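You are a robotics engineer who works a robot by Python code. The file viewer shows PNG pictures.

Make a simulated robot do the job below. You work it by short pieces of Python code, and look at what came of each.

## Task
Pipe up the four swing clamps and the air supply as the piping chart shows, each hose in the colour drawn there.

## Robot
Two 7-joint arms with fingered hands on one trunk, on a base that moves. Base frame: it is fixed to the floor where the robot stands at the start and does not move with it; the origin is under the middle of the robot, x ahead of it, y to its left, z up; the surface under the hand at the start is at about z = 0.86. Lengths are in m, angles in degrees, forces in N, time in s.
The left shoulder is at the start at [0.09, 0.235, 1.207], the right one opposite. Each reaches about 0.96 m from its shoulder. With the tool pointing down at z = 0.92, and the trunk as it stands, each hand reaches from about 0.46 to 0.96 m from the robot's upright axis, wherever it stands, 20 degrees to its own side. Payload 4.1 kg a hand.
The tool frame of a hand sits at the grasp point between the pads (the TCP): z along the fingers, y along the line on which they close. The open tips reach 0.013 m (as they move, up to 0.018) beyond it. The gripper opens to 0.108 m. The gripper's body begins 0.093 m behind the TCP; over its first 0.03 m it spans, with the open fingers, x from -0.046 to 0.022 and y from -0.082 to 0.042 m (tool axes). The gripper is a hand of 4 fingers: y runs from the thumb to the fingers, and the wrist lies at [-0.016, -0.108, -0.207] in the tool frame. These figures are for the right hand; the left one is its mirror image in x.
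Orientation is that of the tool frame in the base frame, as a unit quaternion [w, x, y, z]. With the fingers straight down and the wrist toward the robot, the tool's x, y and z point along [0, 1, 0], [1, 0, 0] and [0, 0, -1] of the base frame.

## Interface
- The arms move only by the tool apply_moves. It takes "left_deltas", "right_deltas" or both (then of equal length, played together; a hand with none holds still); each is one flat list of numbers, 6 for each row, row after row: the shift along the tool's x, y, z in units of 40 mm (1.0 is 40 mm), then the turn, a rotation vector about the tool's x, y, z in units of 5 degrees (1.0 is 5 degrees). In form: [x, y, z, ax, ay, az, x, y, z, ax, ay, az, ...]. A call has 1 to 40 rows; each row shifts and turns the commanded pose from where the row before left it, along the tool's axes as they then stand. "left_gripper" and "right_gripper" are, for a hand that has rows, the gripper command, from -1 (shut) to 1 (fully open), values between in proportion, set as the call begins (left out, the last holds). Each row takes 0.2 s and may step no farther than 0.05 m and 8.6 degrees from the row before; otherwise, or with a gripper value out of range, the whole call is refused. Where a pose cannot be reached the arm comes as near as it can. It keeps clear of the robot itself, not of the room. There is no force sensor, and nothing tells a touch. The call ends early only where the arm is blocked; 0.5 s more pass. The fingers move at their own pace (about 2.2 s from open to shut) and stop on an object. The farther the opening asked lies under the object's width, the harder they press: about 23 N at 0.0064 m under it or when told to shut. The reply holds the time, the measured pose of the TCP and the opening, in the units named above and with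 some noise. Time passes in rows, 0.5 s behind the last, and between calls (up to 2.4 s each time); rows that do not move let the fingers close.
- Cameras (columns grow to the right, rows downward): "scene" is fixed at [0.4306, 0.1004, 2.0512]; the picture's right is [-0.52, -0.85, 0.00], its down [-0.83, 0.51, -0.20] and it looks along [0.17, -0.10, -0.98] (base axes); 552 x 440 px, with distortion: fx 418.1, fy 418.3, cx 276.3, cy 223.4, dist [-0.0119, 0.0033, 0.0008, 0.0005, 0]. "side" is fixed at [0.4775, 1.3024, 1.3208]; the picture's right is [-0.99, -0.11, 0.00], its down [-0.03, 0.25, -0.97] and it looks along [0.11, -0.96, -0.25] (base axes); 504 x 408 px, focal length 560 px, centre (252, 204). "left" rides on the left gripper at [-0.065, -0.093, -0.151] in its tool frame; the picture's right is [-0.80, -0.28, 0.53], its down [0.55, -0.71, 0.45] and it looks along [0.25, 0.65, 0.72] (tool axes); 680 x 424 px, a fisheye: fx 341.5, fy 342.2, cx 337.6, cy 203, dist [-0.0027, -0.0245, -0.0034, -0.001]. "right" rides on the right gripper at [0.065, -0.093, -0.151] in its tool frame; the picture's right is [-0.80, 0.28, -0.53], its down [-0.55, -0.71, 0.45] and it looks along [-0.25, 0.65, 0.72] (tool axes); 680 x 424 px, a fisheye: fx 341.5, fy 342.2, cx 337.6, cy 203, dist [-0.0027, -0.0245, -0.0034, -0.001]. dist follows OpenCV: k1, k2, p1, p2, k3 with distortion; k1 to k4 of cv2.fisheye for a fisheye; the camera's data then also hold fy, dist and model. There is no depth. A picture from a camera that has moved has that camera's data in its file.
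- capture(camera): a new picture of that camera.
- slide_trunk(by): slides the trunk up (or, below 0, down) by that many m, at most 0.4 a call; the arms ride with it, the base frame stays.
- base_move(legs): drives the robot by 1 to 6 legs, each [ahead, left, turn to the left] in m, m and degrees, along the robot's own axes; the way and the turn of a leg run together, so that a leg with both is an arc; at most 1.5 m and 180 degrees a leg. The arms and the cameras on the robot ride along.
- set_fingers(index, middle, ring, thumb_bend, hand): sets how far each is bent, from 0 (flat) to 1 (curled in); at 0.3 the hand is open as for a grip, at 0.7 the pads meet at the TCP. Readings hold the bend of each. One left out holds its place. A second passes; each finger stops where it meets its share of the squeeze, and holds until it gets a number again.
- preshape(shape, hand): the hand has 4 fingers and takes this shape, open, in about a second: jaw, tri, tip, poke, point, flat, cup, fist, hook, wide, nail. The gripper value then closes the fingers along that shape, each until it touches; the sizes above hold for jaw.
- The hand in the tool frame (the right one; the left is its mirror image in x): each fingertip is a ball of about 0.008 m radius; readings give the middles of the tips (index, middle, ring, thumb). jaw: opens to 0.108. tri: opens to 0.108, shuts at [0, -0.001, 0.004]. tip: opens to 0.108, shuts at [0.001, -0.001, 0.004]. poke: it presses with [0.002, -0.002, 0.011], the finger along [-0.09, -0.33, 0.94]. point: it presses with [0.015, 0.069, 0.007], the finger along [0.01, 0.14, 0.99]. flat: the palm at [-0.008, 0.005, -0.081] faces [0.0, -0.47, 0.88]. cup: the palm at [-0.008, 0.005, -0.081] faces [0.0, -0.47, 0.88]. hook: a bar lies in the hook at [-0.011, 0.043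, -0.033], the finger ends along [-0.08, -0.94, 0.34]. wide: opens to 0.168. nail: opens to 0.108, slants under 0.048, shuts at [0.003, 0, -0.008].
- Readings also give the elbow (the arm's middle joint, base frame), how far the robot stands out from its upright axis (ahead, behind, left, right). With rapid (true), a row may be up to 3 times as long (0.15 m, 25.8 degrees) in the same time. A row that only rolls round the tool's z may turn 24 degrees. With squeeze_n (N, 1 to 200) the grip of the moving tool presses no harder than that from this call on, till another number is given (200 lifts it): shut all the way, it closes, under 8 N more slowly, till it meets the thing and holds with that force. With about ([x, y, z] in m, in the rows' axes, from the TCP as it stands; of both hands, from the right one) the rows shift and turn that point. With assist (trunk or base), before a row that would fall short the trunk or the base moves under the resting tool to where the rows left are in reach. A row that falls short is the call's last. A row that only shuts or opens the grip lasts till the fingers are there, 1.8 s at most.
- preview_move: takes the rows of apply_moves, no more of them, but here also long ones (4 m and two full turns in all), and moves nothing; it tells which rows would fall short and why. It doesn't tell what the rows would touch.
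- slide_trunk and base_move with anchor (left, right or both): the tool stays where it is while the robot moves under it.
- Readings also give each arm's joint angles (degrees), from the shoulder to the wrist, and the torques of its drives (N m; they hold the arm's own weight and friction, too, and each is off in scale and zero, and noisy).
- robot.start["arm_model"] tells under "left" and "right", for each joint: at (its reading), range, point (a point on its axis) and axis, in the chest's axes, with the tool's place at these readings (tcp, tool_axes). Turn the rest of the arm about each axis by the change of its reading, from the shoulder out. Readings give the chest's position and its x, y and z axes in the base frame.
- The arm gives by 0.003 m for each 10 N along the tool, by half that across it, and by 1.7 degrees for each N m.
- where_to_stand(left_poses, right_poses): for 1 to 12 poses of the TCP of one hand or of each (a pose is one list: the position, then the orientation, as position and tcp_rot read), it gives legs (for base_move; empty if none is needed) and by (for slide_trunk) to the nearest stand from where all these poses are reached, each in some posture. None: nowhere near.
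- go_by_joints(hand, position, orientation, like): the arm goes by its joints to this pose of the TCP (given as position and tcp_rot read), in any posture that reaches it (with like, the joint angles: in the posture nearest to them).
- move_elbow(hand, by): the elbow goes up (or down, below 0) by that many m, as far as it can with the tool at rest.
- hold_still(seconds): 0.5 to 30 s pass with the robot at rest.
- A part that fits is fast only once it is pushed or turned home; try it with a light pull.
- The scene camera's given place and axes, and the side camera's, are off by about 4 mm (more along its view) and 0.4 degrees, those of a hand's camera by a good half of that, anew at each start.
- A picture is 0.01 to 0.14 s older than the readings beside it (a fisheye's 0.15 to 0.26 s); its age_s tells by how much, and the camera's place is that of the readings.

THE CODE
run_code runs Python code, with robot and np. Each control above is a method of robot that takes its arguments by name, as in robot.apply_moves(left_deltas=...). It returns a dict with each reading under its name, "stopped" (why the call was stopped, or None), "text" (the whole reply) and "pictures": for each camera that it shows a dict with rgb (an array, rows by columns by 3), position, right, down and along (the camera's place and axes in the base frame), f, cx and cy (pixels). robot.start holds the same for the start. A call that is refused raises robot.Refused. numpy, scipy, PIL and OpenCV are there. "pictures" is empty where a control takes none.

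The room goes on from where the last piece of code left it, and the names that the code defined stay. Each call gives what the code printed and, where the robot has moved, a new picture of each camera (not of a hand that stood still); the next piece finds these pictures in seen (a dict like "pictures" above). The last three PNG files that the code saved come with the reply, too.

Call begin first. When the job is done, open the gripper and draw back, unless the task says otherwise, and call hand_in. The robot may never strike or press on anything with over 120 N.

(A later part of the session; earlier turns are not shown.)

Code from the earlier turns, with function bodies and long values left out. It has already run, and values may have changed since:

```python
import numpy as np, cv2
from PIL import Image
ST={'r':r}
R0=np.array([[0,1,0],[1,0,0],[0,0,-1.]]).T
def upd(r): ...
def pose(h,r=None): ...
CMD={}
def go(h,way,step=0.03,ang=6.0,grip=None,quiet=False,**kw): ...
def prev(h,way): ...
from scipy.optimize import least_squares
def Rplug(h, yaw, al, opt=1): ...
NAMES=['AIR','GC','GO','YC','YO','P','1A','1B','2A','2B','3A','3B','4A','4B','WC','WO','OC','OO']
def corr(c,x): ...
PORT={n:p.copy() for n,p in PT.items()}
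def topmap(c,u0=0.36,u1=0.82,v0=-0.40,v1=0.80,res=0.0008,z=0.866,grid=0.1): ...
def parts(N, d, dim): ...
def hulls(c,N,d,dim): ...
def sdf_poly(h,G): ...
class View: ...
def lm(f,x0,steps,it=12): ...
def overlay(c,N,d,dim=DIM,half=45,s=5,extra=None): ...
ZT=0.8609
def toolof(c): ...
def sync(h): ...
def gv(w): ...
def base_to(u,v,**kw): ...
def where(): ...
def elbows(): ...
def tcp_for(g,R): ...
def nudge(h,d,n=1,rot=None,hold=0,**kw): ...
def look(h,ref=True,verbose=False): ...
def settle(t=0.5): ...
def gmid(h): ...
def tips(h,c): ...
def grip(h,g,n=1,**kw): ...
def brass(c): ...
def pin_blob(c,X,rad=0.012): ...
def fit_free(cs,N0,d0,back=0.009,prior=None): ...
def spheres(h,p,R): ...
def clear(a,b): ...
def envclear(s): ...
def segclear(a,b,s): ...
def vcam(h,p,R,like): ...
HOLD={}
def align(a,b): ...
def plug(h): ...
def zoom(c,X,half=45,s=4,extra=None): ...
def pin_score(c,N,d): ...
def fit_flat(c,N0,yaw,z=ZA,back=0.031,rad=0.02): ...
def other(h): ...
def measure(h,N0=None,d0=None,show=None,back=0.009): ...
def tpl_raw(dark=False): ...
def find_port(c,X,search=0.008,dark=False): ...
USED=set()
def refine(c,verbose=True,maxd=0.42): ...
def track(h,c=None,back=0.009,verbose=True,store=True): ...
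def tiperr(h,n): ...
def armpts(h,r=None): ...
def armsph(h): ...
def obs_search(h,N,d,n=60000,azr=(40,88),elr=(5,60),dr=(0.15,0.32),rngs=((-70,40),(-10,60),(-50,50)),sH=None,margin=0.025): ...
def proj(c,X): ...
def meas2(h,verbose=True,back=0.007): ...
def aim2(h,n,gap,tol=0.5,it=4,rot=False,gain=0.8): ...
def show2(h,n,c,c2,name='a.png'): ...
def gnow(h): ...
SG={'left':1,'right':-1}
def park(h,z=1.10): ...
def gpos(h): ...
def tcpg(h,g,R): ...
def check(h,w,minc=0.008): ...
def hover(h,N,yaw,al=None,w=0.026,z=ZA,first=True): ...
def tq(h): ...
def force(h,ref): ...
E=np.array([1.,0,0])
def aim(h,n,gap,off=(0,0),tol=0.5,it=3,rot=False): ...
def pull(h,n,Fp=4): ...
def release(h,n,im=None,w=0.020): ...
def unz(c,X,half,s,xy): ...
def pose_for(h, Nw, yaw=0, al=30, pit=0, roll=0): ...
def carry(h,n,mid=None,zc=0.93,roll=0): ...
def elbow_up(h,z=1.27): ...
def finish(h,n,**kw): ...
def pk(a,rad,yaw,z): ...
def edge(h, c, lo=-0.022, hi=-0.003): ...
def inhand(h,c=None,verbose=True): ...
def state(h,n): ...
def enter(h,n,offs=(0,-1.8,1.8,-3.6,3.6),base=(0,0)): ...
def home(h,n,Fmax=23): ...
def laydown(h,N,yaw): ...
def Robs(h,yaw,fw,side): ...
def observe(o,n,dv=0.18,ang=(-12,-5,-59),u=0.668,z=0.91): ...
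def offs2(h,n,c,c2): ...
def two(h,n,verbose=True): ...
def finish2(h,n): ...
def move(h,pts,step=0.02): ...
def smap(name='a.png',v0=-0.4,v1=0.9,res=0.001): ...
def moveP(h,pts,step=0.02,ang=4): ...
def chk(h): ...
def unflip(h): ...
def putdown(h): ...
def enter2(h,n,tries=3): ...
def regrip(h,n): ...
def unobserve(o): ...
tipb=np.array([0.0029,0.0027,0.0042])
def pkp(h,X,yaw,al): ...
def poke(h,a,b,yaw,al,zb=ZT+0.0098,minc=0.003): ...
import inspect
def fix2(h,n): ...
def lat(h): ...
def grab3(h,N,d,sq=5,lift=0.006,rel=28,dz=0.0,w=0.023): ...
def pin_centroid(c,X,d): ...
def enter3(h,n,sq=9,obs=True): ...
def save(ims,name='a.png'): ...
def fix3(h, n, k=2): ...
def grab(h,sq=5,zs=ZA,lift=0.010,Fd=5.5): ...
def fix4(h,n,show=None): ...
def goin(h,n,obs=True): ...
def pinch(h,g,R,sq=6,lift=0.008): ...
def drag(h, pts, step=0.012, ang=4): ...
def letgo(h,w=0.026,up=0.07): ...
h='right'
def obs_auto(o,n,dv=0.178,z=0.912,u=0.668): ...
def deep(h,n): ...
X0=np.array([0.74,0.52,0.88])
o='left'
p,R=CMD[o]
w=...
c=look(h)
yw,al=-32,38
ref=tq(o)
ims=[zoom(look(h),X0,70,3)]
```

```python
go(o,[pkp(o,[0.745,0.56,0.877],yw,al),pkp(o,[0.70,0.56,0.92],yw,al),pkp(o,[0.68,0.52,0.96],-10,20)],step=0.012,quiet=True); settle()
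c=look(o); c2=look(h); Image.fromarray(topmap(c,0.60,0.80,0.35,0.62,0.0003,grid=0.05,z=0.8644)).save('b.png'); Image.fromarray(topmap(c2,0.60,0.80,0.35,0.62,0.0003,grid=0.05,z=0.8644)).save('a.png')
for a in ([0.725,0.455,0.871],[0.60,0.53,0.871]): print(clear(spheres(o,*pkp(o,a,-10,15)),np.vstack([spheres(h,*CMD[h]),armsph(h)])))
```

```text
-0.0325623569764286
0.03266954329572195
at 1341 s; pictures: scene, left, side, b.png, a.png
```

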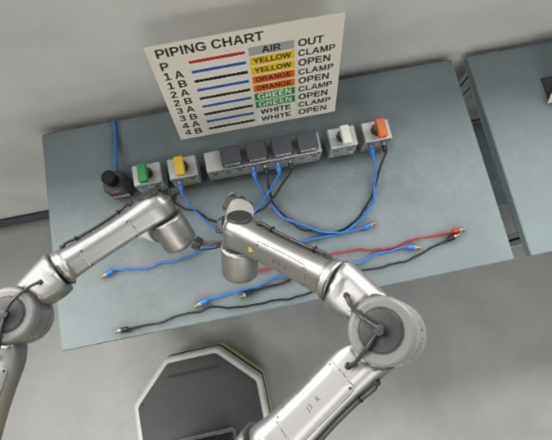

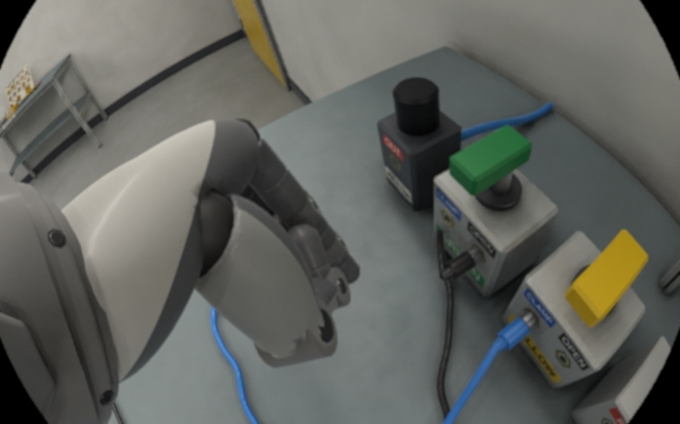

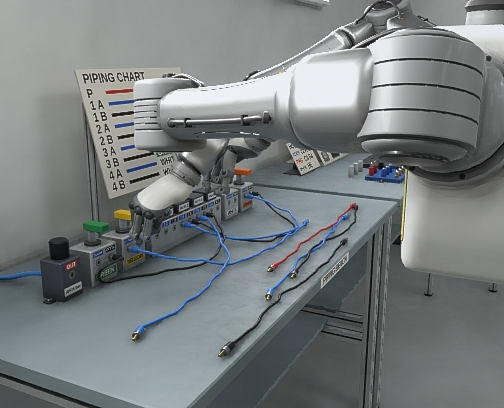

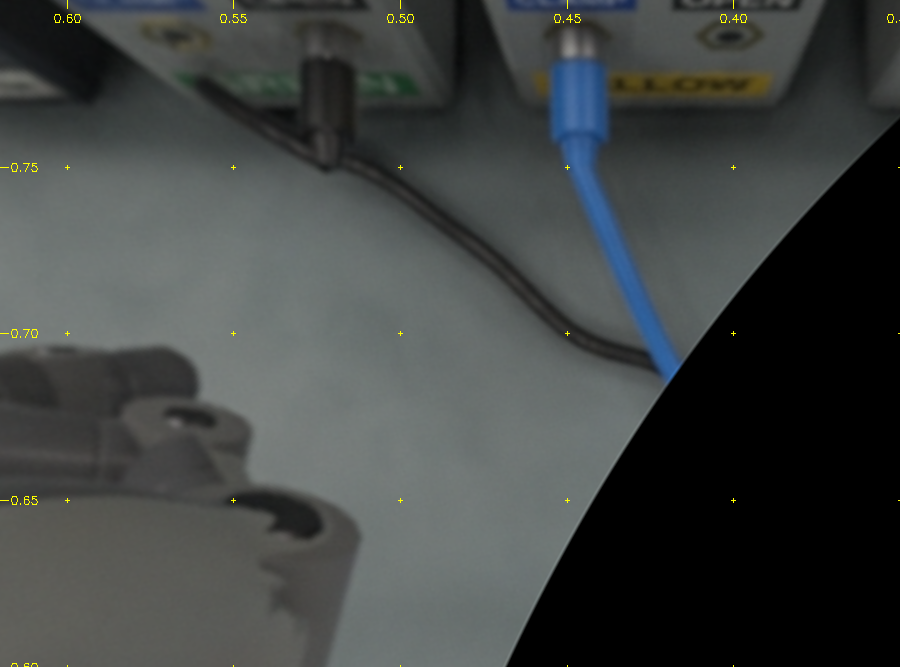

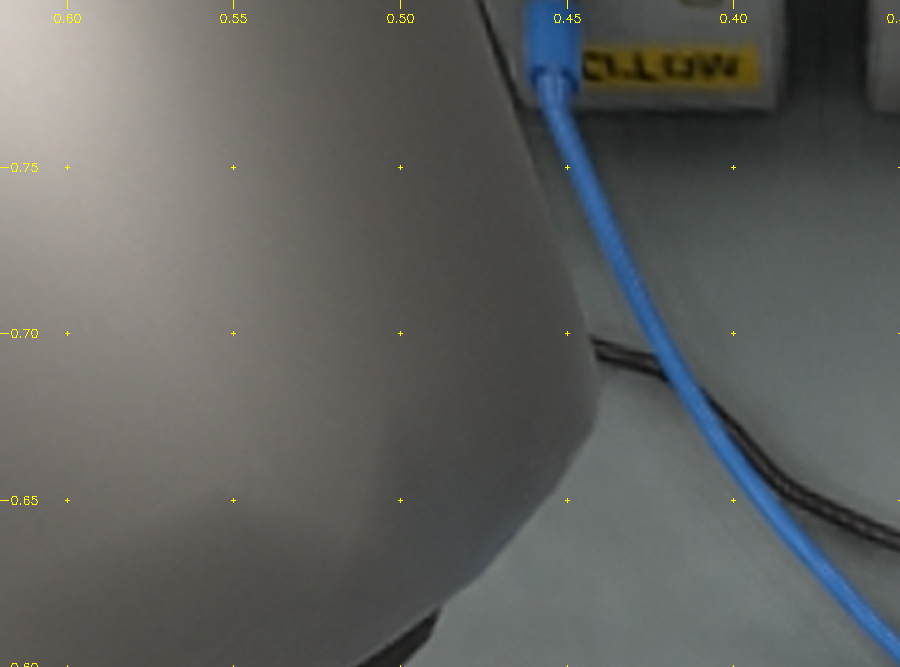

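```python
look(h,False); p,R=CMD[h]; go(h,[(p+[-0.01,-0.10,0.04],R)],quiet=True); look(h,False); go(h,[(np.array([0.58,0.17,1.10]),R0)],quiet=True)
print(clear(spheres(o,*pkp(o,[0.728,0.459,0.871],-10,15)),np.vstack([spheres(h,*CMD[h]),armsph(h)])),envclear(spheres(o,*pkp(o,[0.728,0.459,0.871],-10,15))).round(3))
yw,al=-10,15; look(o); go(o,[pkp(o,[0.715,0.463,0.95],yw,al),pkp(o,[0.724,0.460,0.90],yw,al)],step=0.015,quiet=True); settle(); look(o)
go(o,[pkp(o,[0.728,0.459,ZT+0.0095],yw,al)],step=0.006,quiet=True); settle(); c=look(o); ref=tq(o); ims=[zoom(c,np.array([0.73,0.49,0.88]),100,2)]
for a in([0.68,0.485],[0.635,0.51],[0.605,0.525]):
    go(o,[pkp(o,[*a,ZT+0.0095],yw,al)],step=0.006,quiet=True); settle(); c=look(o); F=force(o,ref); print(F.round(1)); ims.append(zoom(c,np.array([0.73,0.50,0.88]),100,2))
    if np.abs(F[:2]).max()>4: break
save(ims)
```

```text
0.1148017211857927 [0.013 0.013 0.02  0.028 0.032 0.016 0.035 0.049 0.039 0.042 0.055 0.04  0.053 0.07  0.081 0.048 0.075]
[-2.4 -2.8  6.8]
[-3.4 -3.1  8.8]
[-3.4 -3.1  9.3]
at 1357 s; pictures: scene, right, left, side, a.png
```

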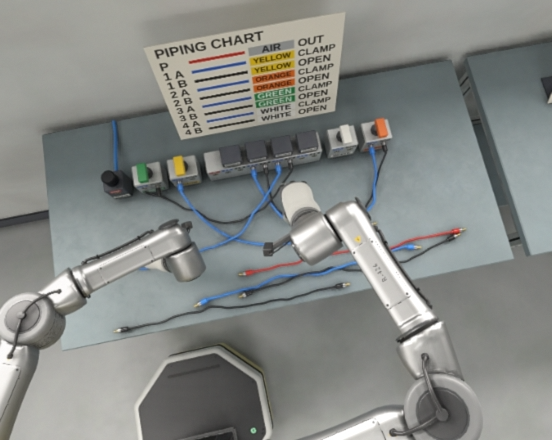

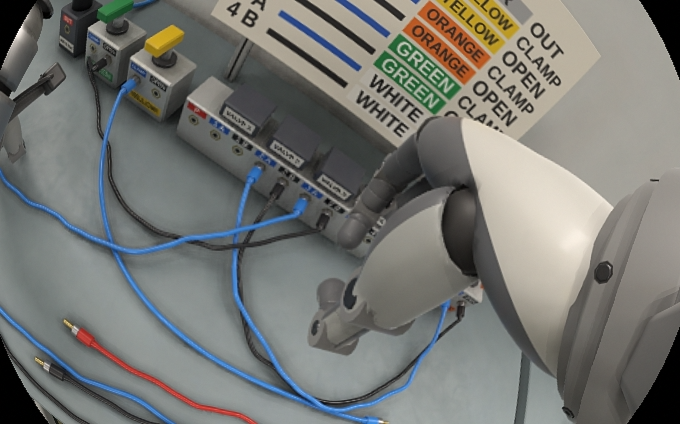

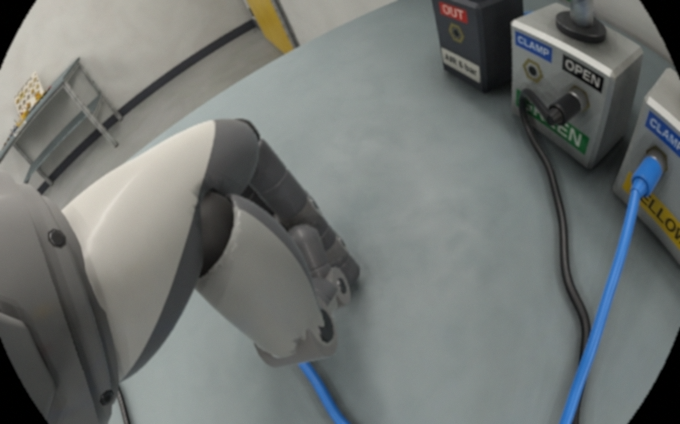

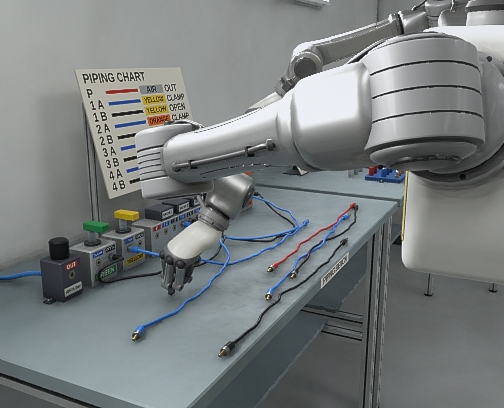

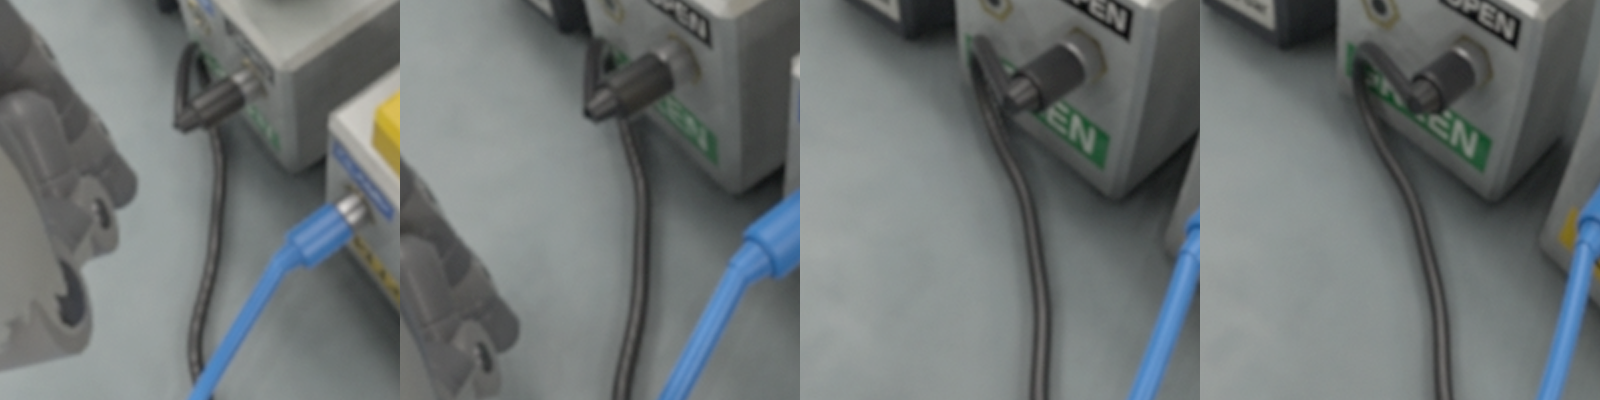

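```python
look(o); print(CMD[o][0]+CMD[o][1]@(tipb*[-SG[o],1,1]),ST['r']['left_joint angles'],elbows())
print(prev(o,[pkp(o,[0.62,0.52,0.95],yw,al),pkp(o,[0.715,0.463,0.95],yw,al),pkp(o,[0.728,0.459,0.871],yw,al)])[:600])
```

```text
[0.6039 0.5249 0.8702] [79.6, -0.9, -81.7, 56.0, -128.4, 104.6, -23.7] {'left': array([0.435, 0.739, 1.18 ]), 'right': array([0.174, 0.037, 1.412])}
left hand would fall short: row 2, 3 (row 2: the arm would meet the robot's body; short by 0.027 m and 0.0 degrees; no clear posture reaches the last pose from here; it does with the base 0.071 m ahead and -0.071 to the left; it does with the tool turned by [-28.0, -8.0, -5.0] degrees about the base axes; with assist the robot looks for a place from which the rows are in reach)
left fingertips at the last pose, as now bent (base frame): [[0.841, 0.178, 0.873], [0.817, 0.187, 0.922], [0.799, 0.194, 0.926], [0.831, 0.178, 0.919]]
at 1357 s; pictures: scene, side
```

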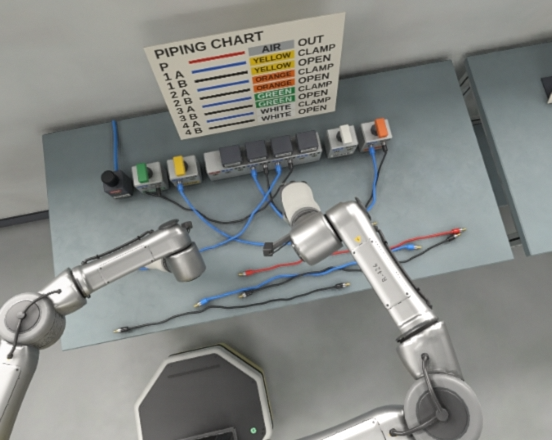

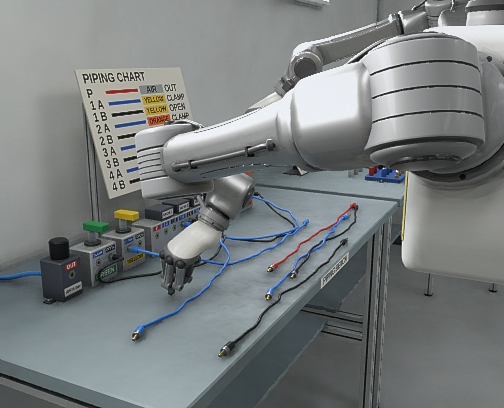

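```python
_go0=go
def go(h,way,step=0.03,ang=6.0,grip=None,quiet=False,**kw):
    p0=CMD[h][0]
    if max(np.linalg.norm(np.asarray(a[0])-p0) for a in way)>0.012:
        t=prev(h,way)
        if not t.startswith('every'): print(t[:500]); raise Exception('out of reach')
    r=_go0(h,way,step=step,ang=ang,grip=grip,quiet=quiet,**kw)
    e=np.linalg.norm(pose(h)[0]-np.asarray(way[-1][0]))
    if e>0.012: print('WARNING off by',round(e,3),r['text'][:200])
    return r
look(o); go(o,[pkp(o,[0.61,0.53,0.93],yw,al),pkp(o,[0.60,0.66,1.0],-30,15)],quiet=True)
base_to(0.0,0.38); look(o); look(h,False)
w=[pkp(o,[0.715,0.463,0.95],yw,al),pkp(o,[0.724,0.460,0.90],yw,al)]
print(clear(spheres(o,*w[-1]),np.vstack([spheres(h,*CMD[h]),armsph(h)])),prev(o,w+[pkp(o,[0.728,0.459,0.871],yw,al),pkp(o,[0.6,0.525,0.871],yw,al)])[:300])
go(o,w,step=0.02,quiet=True); settle(); look(o)
go(o,[pkp(o,[0.728,0.459,ZT+0.0095],yw,al)],step=0.006,quiet=True); settle(); c=look(o); ref=tq(o); ims=[zoom(c,np.array([0.73,0.49,0.88]),100,2)]; print(CMD[o][0]+CMD[o][1]@(tipb*[-SG[o],1,1]))
for a in([0.68,0.485],[0.635,0.51],[0.605,0.525]):
    go(o,[pkp(o,[*a,ZT+0.0095],yw,al)],step=0.006,quiet=True); settle(); c=look(o); F=force(o,ref); print(F.round(1)); ims.append(zoom(c,np.array([0.73,0.50,0.88]),100,2))
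    if np.abs(F[:2]).max()>5: break
save(ims)
```

```text
base [-0.001  0.384  0.8  ]
0.33174974224476966 every row is in reach
left fingertips at the last pose, as now bent (base frame): [[0.743, 0.282, 0.872], [0.719, 0.291, 0.921], [0.701, 0.298, 0.925], [0.734, 0.282, 0.918]]
[0.7287 0.4591 0.8707]
[-0.1 -0.4  1.1]
[-2.1  2.5 -1.8]
[-3.4  6.8 -4.5]
at 1376 s; pictures: scene, right, side, a.png
```

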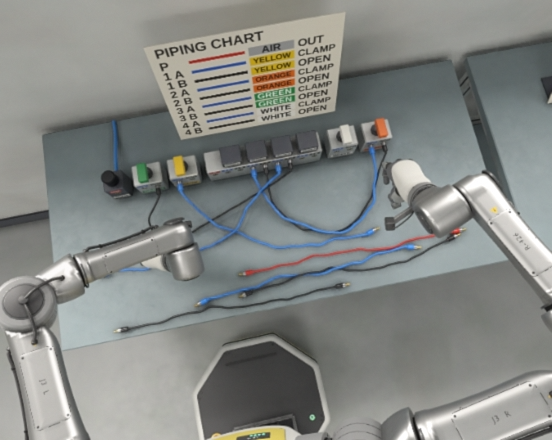

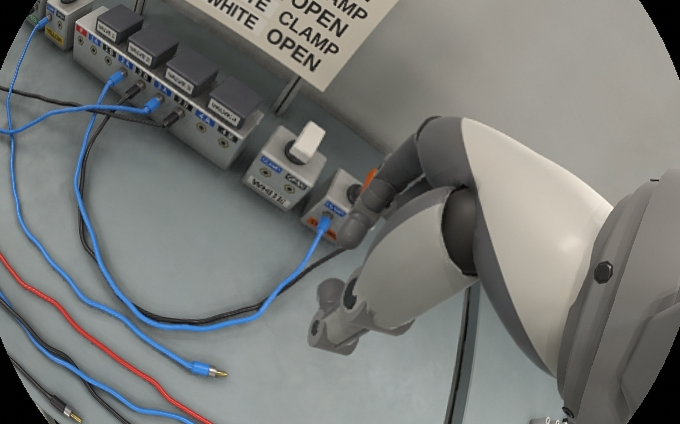

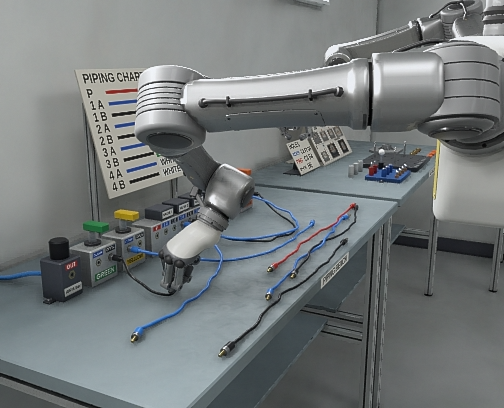

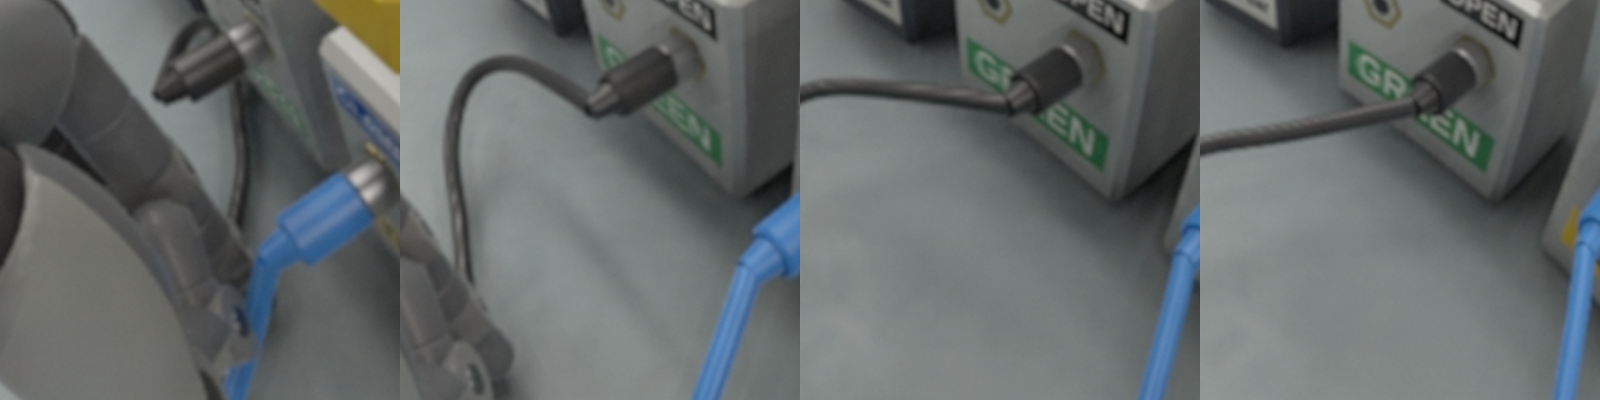

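```python
go(o,[pkp(o,[0.622,0.505,ZT+0.012],yw,al),pkp(o,[0.635,0.49,ZT+0.03],yw,al),pkp(o,[0.635,0.49,0.96],yw,al)],step=0.008,quiet=True)
upd(robot.preshape(shape='nail',hand='left')); grip(o,gv(0.022),2); park('left'); unflip('left'); smap('a.png',res=0.001)
```

```text
parked left [0.558 0.686 1.099] [0.239 0.944 1.417] [101.9, 86.3, -101.2, 117.6, -107.5, 52.3, -119.3]
at 1386 s; pictures: scene, left, side, a.png
```

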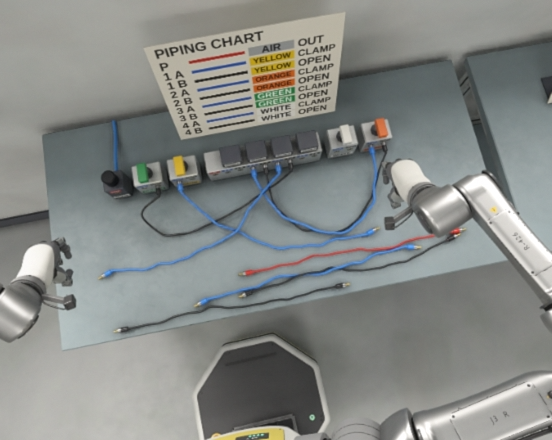

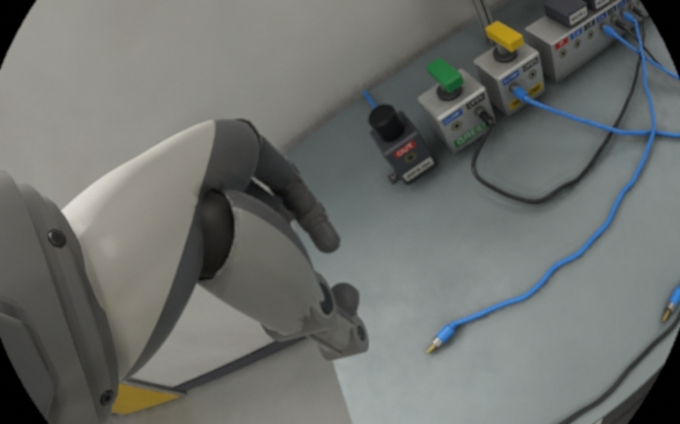

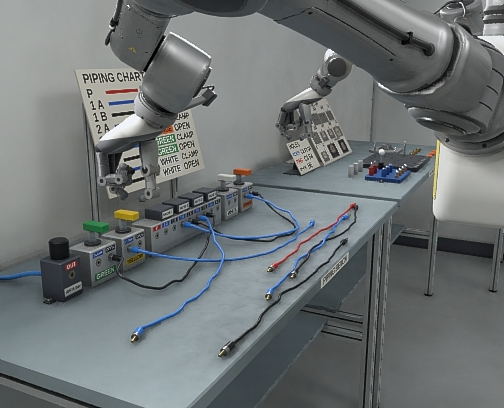

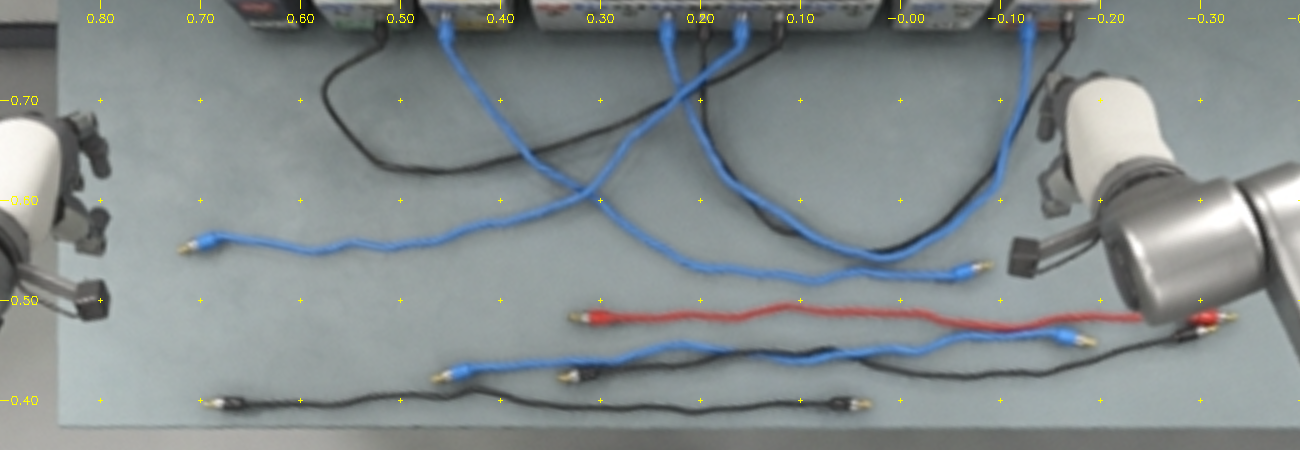

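```python
park('right'); unflip('right'); base_to(-0.02,0.67); h='right'; look(h,False)
R=Rplug(h,115,28); print(prev(h,[(tcpg(h,[0.57,0.65,0.95],R),R),(tcpg(h,[0.556,0.688,0.867],R),R)])[:400])
hover(h,[0.548,0.705],115,w=0.022)
```

```text
parked right [0.56  0.084 1.099] [ 0.25  -0.16   1.444] [113.9, 86.8, -116.4, 118.3, -106.8, 47.9, -117.3]
base [-0.018  0.675 -0.2  ]
every row is in reach
right fingertips at the last pose, as now bent (base frame): [[0.777, 0.455, 0.866], [0.757, 0.424, 0.899], [0.755, 0.403, 0.898], [0.74, 0.45, 0.866]]
far fit [0.5541 0.7063 0.8672] 110.1 0.66
near fit [0.5521 0.7045 0.8672] 110.4 0.77 elbow [0.411 0.27  1.217] [73.0, 44.3, -90.8, 96.2, -128.0, 25.9, -101.0]
at 1398 s; pictures: scene, right, left, side, a.png
```

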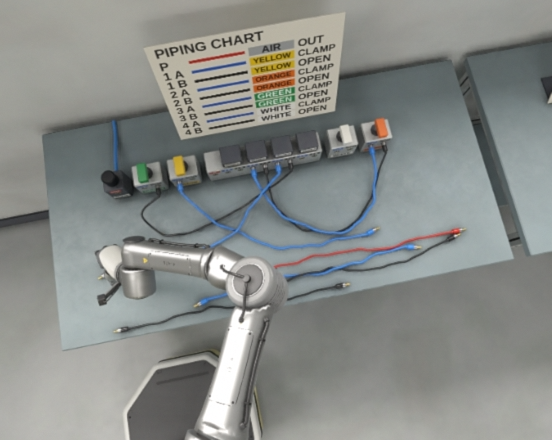

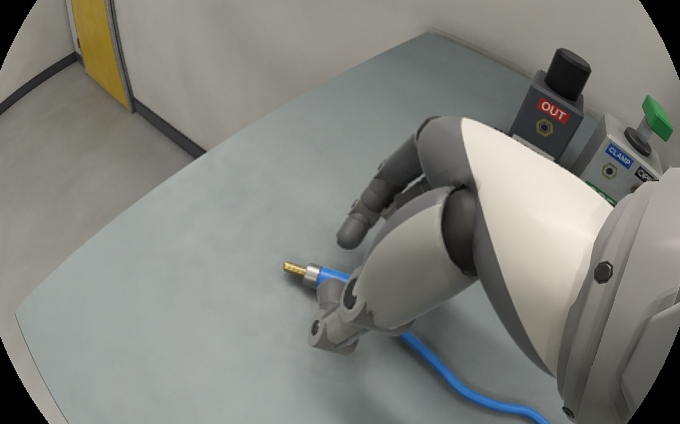

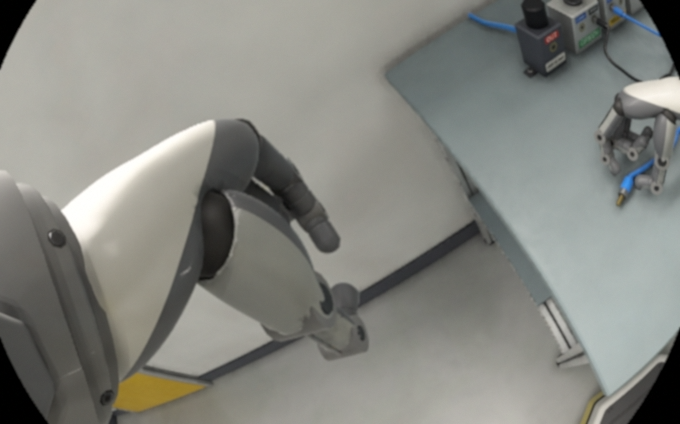

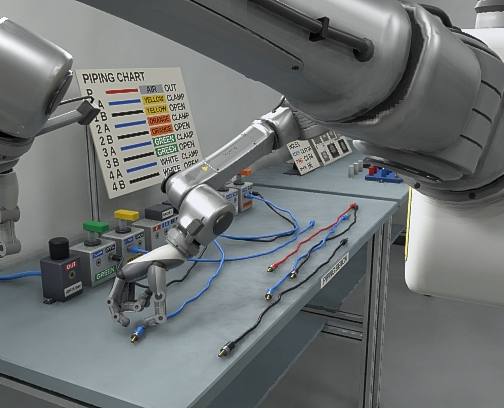

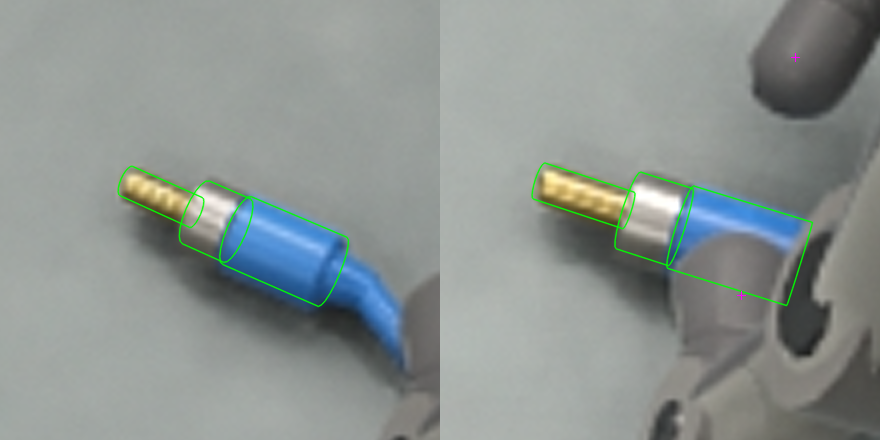

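```python
n='GC'; q=grab(h,sq=7)
if q>0.45 and ST['r'][h+'_grip_width']>0.008:
    carry(h,n,mid=[[0.62,0.69,0.90,80],[0.69,0.66,0.92,45],[0.70,0.59,0.93,15]],zc=0.925,roll=-10)
    aim(h,n,0.008,rot=True,it=1); obs_auto('left',n); c,c2,q=fix2(h,n); fix4(h,n,'a.png')
```

```text
down [ 1.4 -0.8  1.4] F [ 0.5  1.3 -5.6]
shut w 0.0126 [ 0.9 -1.   0.7]
inhand ahead,y,up mm [20.3 -1.1 -0.2] yaw,pit [-1.9 -0.2] iou 0.76 w 0.0113 edge [-7.6  1.2]
right ['GC'] shift mm [-1.8 -0.9  0.3] deg [ 0.01  0.05 -0.  ] res 0.03
inhand ahead,y,up mm [20.3 -1.4 -0.2] yaw,pit [-2.5 -0.2] iou 0.72 w 0.0109 edge [-7.6  1.2]
tip [-15.1   0.7   2. ] [0.452 0.438 1.225] [82.3, 19.8, -94.8, 58.8, -130.1, 97.2, -19.5]
  aim 1 [-5.3  1.3 -0.4] [-0.   0.3]
observer (-12, -5, -59) 0.056 [0.311 1.062 1.009] [36.2, 29.6, -32.5, 65.5, -82.0, 44.2, -172.0]
inhand ahead,y,up mm [20.3 -1.5 -0.2] yaw,pit [-2.6 -0.2] iou 0.63 w 0.0109 edge [-7.6  1.2]
 fix2 along ray mm 5.1 two [-2.2 -4.3] q 0.63 0.31
 fix2 along ray mm 0.2 two [-2.2 -4.3] q 0.63 0.34
 fix4 tip [-5.  -4.9 -7.6] dir [-3.4 -5.1] centroid-fit [2.1 2.4] 0.35 w 0.0109
at 1416 s; pictures: scene, right, left, side, b.png, c.png, a.png
```

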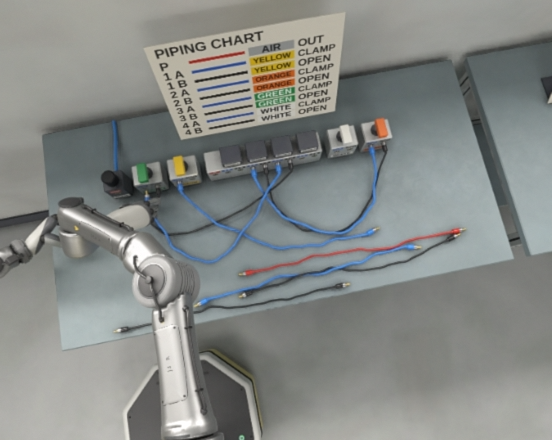

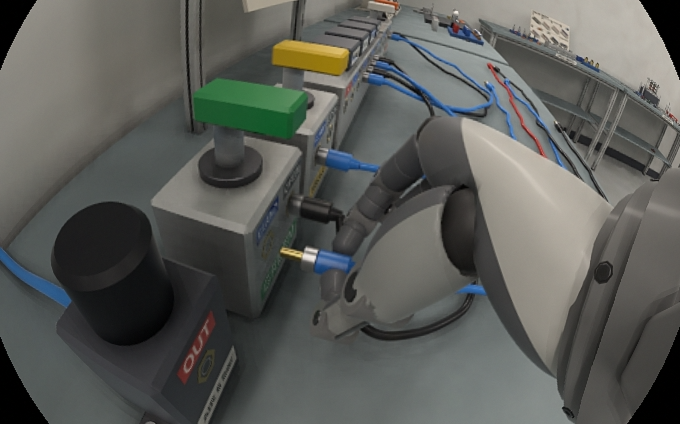

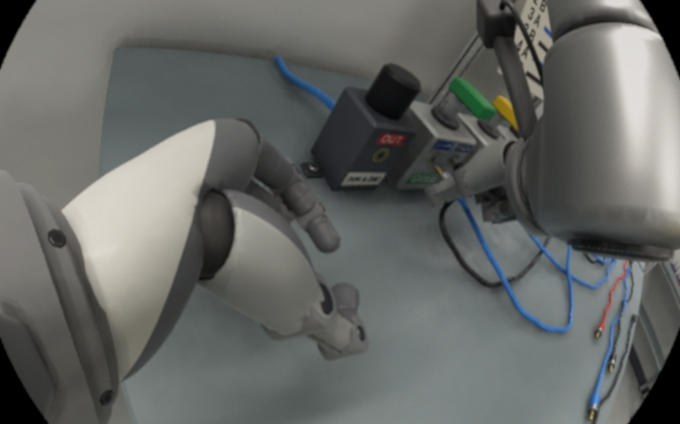

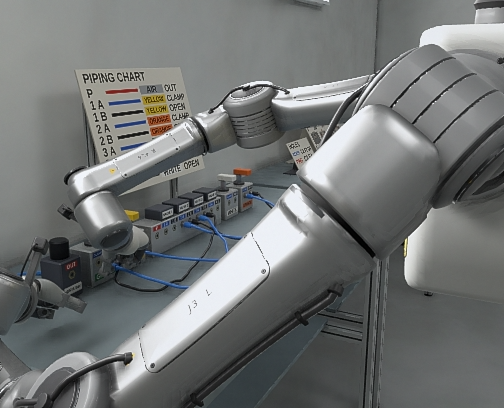

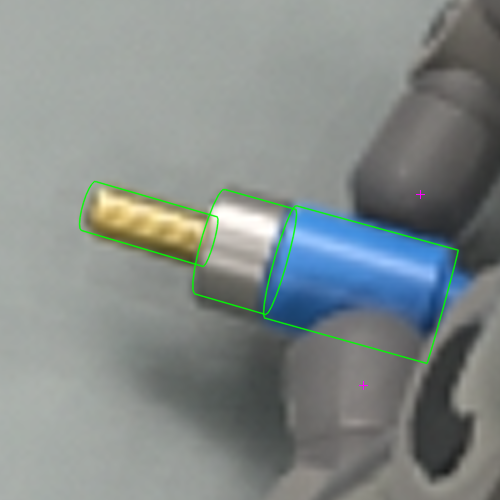

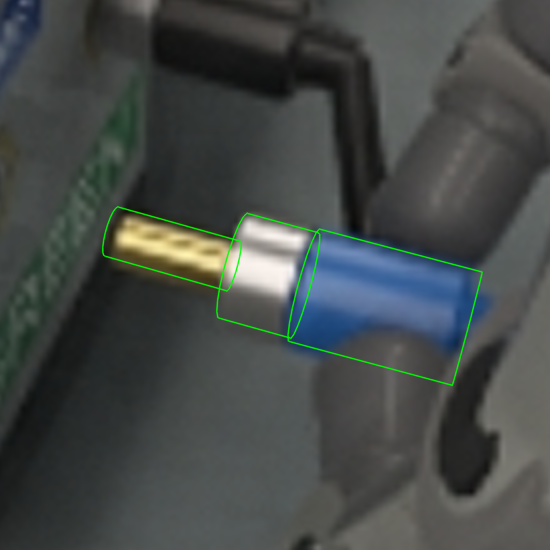

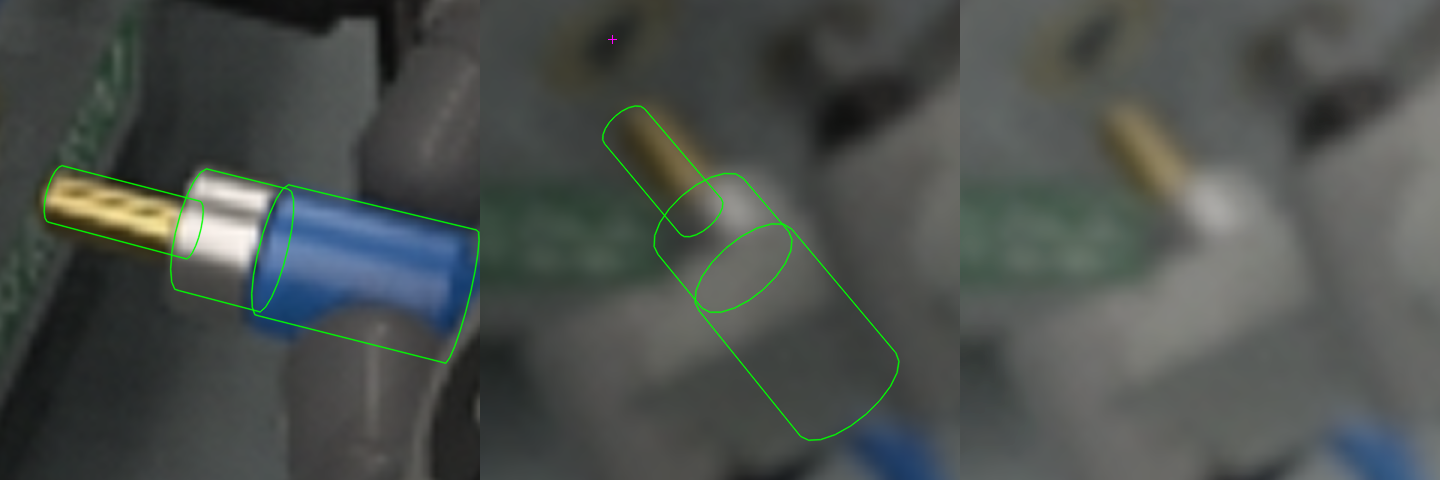

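```python
c=look(h,verbose=True); c2=look('left',verbose=True); print(c['position'],c2['position'])
for nn_ in('AIR','GC','YO'): print(nn_,find_port(c,PORT[nn_],0.009,nn_=='AIR'))
save([overlay(c,*plug(h),half=60,s=6,extra=[PORT[n]]),overlay(c,PORT['GO'],E,half=60,s=6,extra=[PORT['GO'],PORT[n]])])
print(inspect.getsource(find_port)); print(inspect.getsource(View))
```

```text
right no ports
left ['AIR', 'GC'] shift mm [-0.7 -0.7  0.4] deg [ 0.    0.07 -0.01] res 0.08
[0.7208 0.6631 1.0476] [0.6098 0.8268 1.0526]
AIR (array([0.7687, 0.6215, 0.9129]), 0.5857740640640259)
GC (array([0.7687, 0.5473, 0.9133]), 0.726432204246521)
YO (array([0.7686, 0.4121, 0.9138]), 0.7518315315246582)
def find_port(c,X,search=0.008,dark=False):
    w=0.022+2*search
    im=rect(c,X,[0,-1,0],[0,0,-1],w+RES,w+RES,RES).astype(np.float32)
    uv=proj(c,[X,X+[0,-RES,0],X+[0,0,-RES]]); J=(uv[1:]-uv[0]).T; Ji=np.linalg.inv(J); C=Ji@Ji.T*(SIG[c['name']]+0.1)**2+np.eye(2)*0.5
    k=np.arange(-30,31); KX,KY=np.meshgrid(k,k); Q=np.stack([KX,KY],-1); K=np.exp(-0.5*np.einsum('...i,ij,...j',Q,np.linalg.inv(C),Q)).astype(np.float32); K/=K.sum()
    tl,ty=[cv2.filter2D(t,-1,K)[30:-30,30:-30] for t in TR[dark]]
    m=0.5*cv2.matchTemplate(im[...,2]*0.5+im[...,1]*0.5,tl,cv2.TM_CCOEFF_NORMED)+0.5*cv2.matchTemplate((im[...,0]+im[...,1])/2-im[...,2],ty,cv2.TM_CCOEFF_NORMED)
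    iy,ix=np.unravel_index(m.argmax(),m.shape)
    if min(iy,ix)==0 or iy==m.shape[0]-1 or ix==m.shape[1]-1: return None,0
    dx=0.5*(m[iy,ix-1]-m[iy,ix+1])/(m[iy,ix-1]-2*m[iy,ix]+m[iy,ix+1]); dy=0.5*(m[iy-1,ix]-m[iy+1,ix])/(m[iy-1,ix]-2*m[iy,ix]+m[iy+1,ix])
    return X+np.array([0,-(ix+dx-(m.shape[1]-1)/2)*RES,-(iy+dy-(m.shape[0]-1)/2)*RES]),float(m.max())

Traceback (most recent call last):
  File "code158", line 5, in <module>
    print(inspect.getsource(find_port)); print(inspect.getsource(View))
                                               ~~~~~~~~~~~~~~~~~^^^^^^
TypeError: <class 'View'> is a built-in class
at 1416 s; pictures: a.png
```

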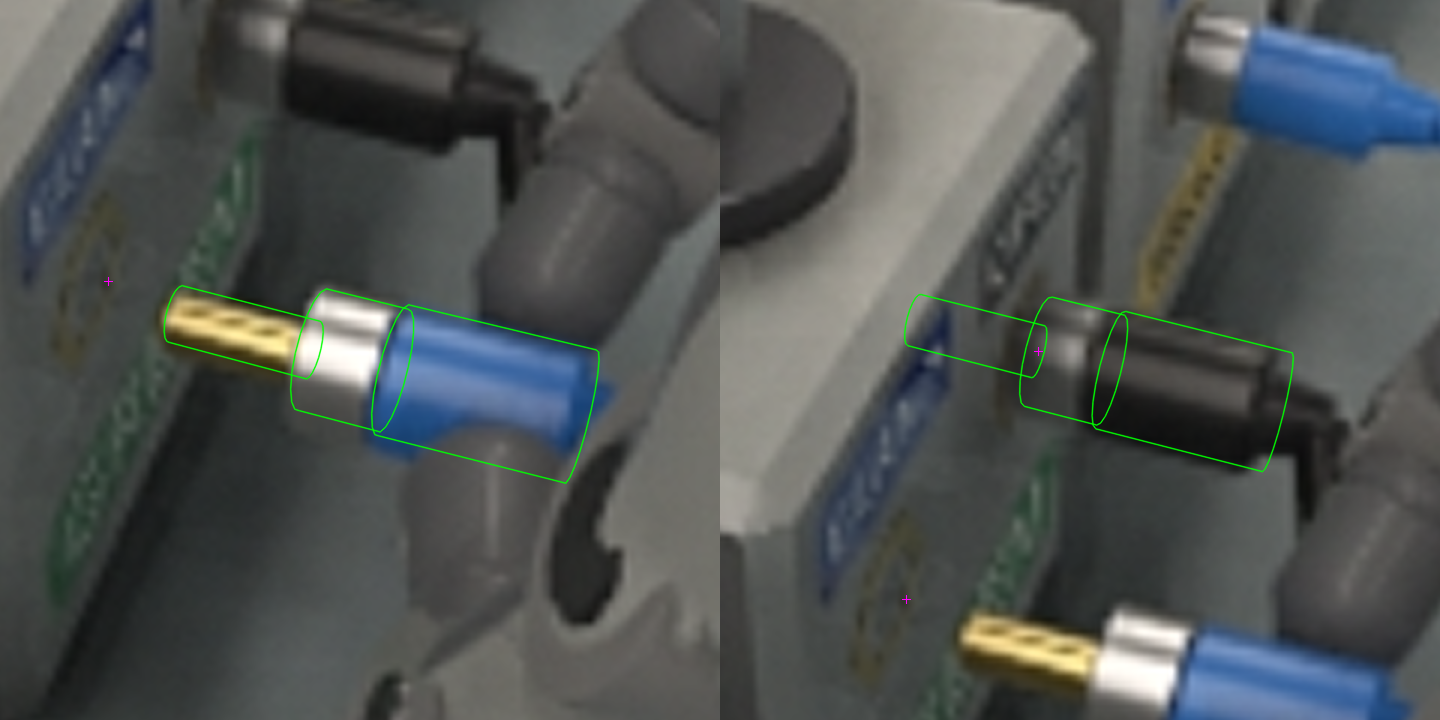

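```python
def refine(c,verbose=True,maxd=0.42):
    obs=[]
    for n in NAMES:
        if n in USED: continue
        uv=proj(c,PORT[n])[0]; d=PORT[n]-c['position']
        if not(12<uv[0]<668 and 12<uv[1]<412) or np.linalg.norm(d)>maxd or d[0]/np.linalg.norm(d)<0.10: continue
        gz=d[0]/np.linalg.norm(d)
        Y,q=find_port(c,PORT[n],0.006 if gz>0.3 else 0.009,n=='AIR')
        if q>0.8 or (q>0.66 and gz<0.4 and n!='AIR'): obs.append((n,proj(c,Y)[0],0.07 if q>0.93 else 0.15 if q>0.8 else 0.25))
    while obs:
        X=np.array([PORT[o[0]] for o in obs]); U=np.array([o[1] for o in obs]); sg=np.array([o[2] for o in obs])[:,None]
        f=lambda x:np.r_[((proj(corr(c,x),X)-U)/sg).ravel(),x[:3]/0.0007,x[3:]/0.0013]
        s=least_squares(f,np.zeros(6),x_scale=0.001,loss='soft_l1',f_scale=2); c2=corr(c,s.x); c2['ports']=[o[0] for o in obs]
        e=np.abs(proj(c2,X)-U).max(1)
        if (e/np.maximum(sg[:,0],0.15)).max()>3.4 or np.linalg.norm(s.x[:3])>0.004: obs.pop(int(e.argmax())); continue
        if verbose: print(c['name'],c2['ports'],'shift mm',((c2['position']-c['position'])*1000).round(1),'deg',np.degrees(s.x[3:]).round(2),'res',e.max().round(2))
        return c2
    if verbose: print(c['name'],'no ports')
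    return c
c=look(h,verbose=True); c,c2,q=fix2(h,n); print(tiperr(h,n).round(1)); show2(h,n,c,c2,'b.png'); h0=HOLD[h]; fix4(h,n,'a.png'); print(ST['r']['right_fingertips'])
```

```text
right ['GC', 'YO', '1A'] shift mm [-0.9 -1.8 -1.1] deg [-0.03  0.   -0.02] res 0.61
inhand ahead,y,up mm [19.7 -1.  -0.1] yaw,pit [-3.7 -0.3] iou 0.68 w 0.0109 edge [-6.8  1.1]
 fix2 along ray mm 4.3 two [-3.4 -4.9] q 0.68 0.36
 fix2 along ray mm 0.2 two [-3.4 -4.9] q 0.68 0.35
[-6.1 -3.2 -4.9]
 fix4 tip [-7.1 -3.8 -5.4] dir [-5.1 -7.2] centroid-fit [-0.7 -0.7] 0.35 w 0.0109
[[0.0033, 0.012, -0.0087], [-0.0091, -0.0028, -0.0591], [-0.0271, -0.0057, -0.0671], [0.0011, -0.0137, -0.0088]]
at 1416 s; pictures: b.png, a.png
```

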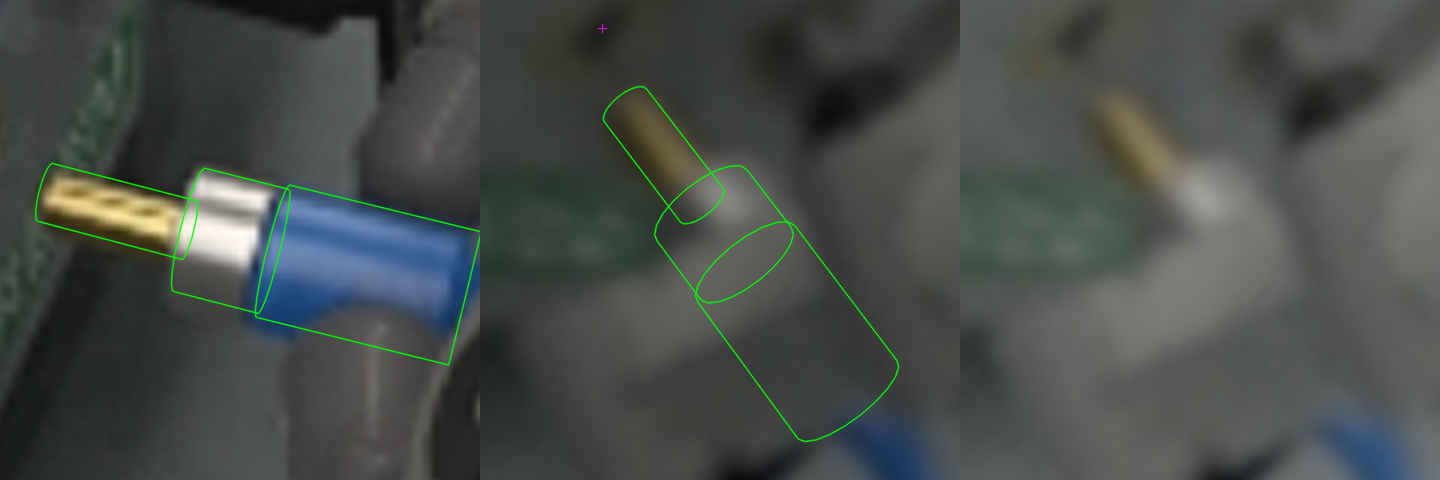

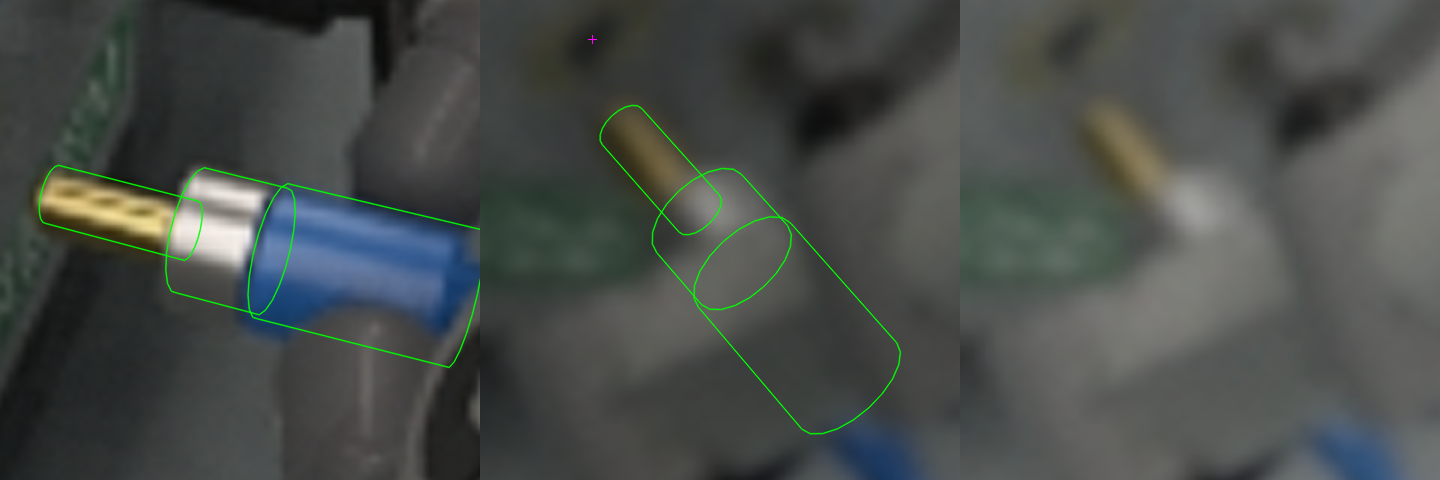

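```python
def prof(c,X,d,s0,s1,fn,half=0.011):
    ray=X-c['position']; t=np.cross(ray,d); t/=np.linalg.norm(t); t*=np.sign(t[2]) if abs(t[2])>0.2 else 1
    s=np.linspace(s0,s1,12); ts=np.arange(-half,half+1e-9,0.00025)
    P=X+s[:,None,None]*d+ts[None,:,None]*t; uv=proj(c,P.reshape(-1,3)).reshape(len(s),len(ts),2).astype(np.float32)
    I=cv2.remap(c['rgb'].astype(np.float32),uv[...,0],uv[...,1],cv2.INTER_LINEAR); return ts*1000,fn(I).mean(0),t
yel=lambda I:(I[...,0]-I[...,2])/(I.mean(-1)+20)
blu=lambda I:(I[...,2]-I[...,0])/(I.mean(-1)+20)
import matplotlib; matplotlib.use('Agg')
```

```text
Traceback (most recent call last):
  File "code160", line 9, in <module>
    import matplotlib; matplotlib.use('Agg')
    ^^^^^^^^^^^^^^^^^
ModuleNotFoundError: No module named 'matplotlib'
at 1416 s; pictures: none, as the robot has not moved
```

```python
def prof(c,X,d,s0,s1,fn,half=0.011):
    ray=X-c['position']; t=np.cross(ray,d); t/=np.linalg.norm(t); t*=np.sign(t[2]) if abs(t[2])>0.2 else 1
    s=np.linspace(s0,s1,12); ts=np.arange(-half,half+1e-9,0.00025)
    P=X+s[:,None,None]*d+ts[None,:,None]*t; uv=proj(c,P.reshape(-1,3)).reshape(len(s),len(ts),2).astype(np.float32)
    I=cv2.remap(c['rgb'].astype(np.float32),uv[...,0],uv[...,1],cv2.INTER_LINEAR); return ts*1000,fn(I).mean(0),t
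yel=lambda I:(I[...,0]-I[...,2])/(I.mean(-1)+20)
blu=lambda I:(I[...,2]-I[...,0])/(I.mean(-1)+20)
c=look(h); c2=look('left'); N_,d_=plug(h)
np.set_printoptions(linewidth=200)
for nm,cc,a,b,fn,hf in [('own pin',c,0.004,0.011,yel,0.006),('own body',c,-0.0115,-0.0095,blu,0.010),('obs pin',c2,0.005,0.011,yel,0.006)]:
    ts,pr,t=prof(cc,N_,d_,a,b,fn,hf); print(nm,t.round(2)); print(ts[::2].round(1)); print((pr[::2]*100).round(0).astype(int))
```

```text
own pin [ 0.01 -0.76  0.65]
[-6.  -5.5 -5.  -4.5 -4.  -3.5 -3.  -2.5 -2.  -1.5 -1.  -0.5  0.   0.5  1.   1.5  2.   2.5  3.   3.5  4.   4.5  5.   5.5  6. ]
[-5 -4 -2  4 15 28 41 56 64 55 44 43 48 55 47 41 40 31  9 -2 -3 -3 -3 -3 -3]
own body [ 0.01 -0.76  0.65]
[-10.   -9.5  -9.   -8.5  -8.   -7.5  -7.   -6.5  -6.   -5.5  -5.   -4.5  -4.   -3.5  -3.   -2.5  -2.   -1.5  -1.   -0.5   0.    0.5   1.    1.5   2.    2.5   3.    3.5   4.    4.5   5.    5.5   6.
   6.5   7.    7.5   8.    8.5   9.    9.5  10. ]
[ 1  1  1  6 18 38 61 79 89 96 99 99 98 96 91 82 67 55 48 45 45 46 51 61 71 76 67 55 47 48 53 50 35 19  8  4  3  3  3  3  3]
obs pin [ 0.08 -0.43  0.9 ]
[-6.  -5.5 -5.  -4.5 -4.  -3.5 -3.  -2.5 -2.  -1.5 -1.  -0.5  0.   0.5  1.   1.5  2.   2.5  3.   3.5  4.   4.5  5.   5.5  6. ]
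[-2  0  2  6 11 17 24 32 38 41 42 41 40 39 37 34 31 26 20 13  7  3  0 -1 -2]
at 1416 s; pictures: none, as the robot has not moved
```

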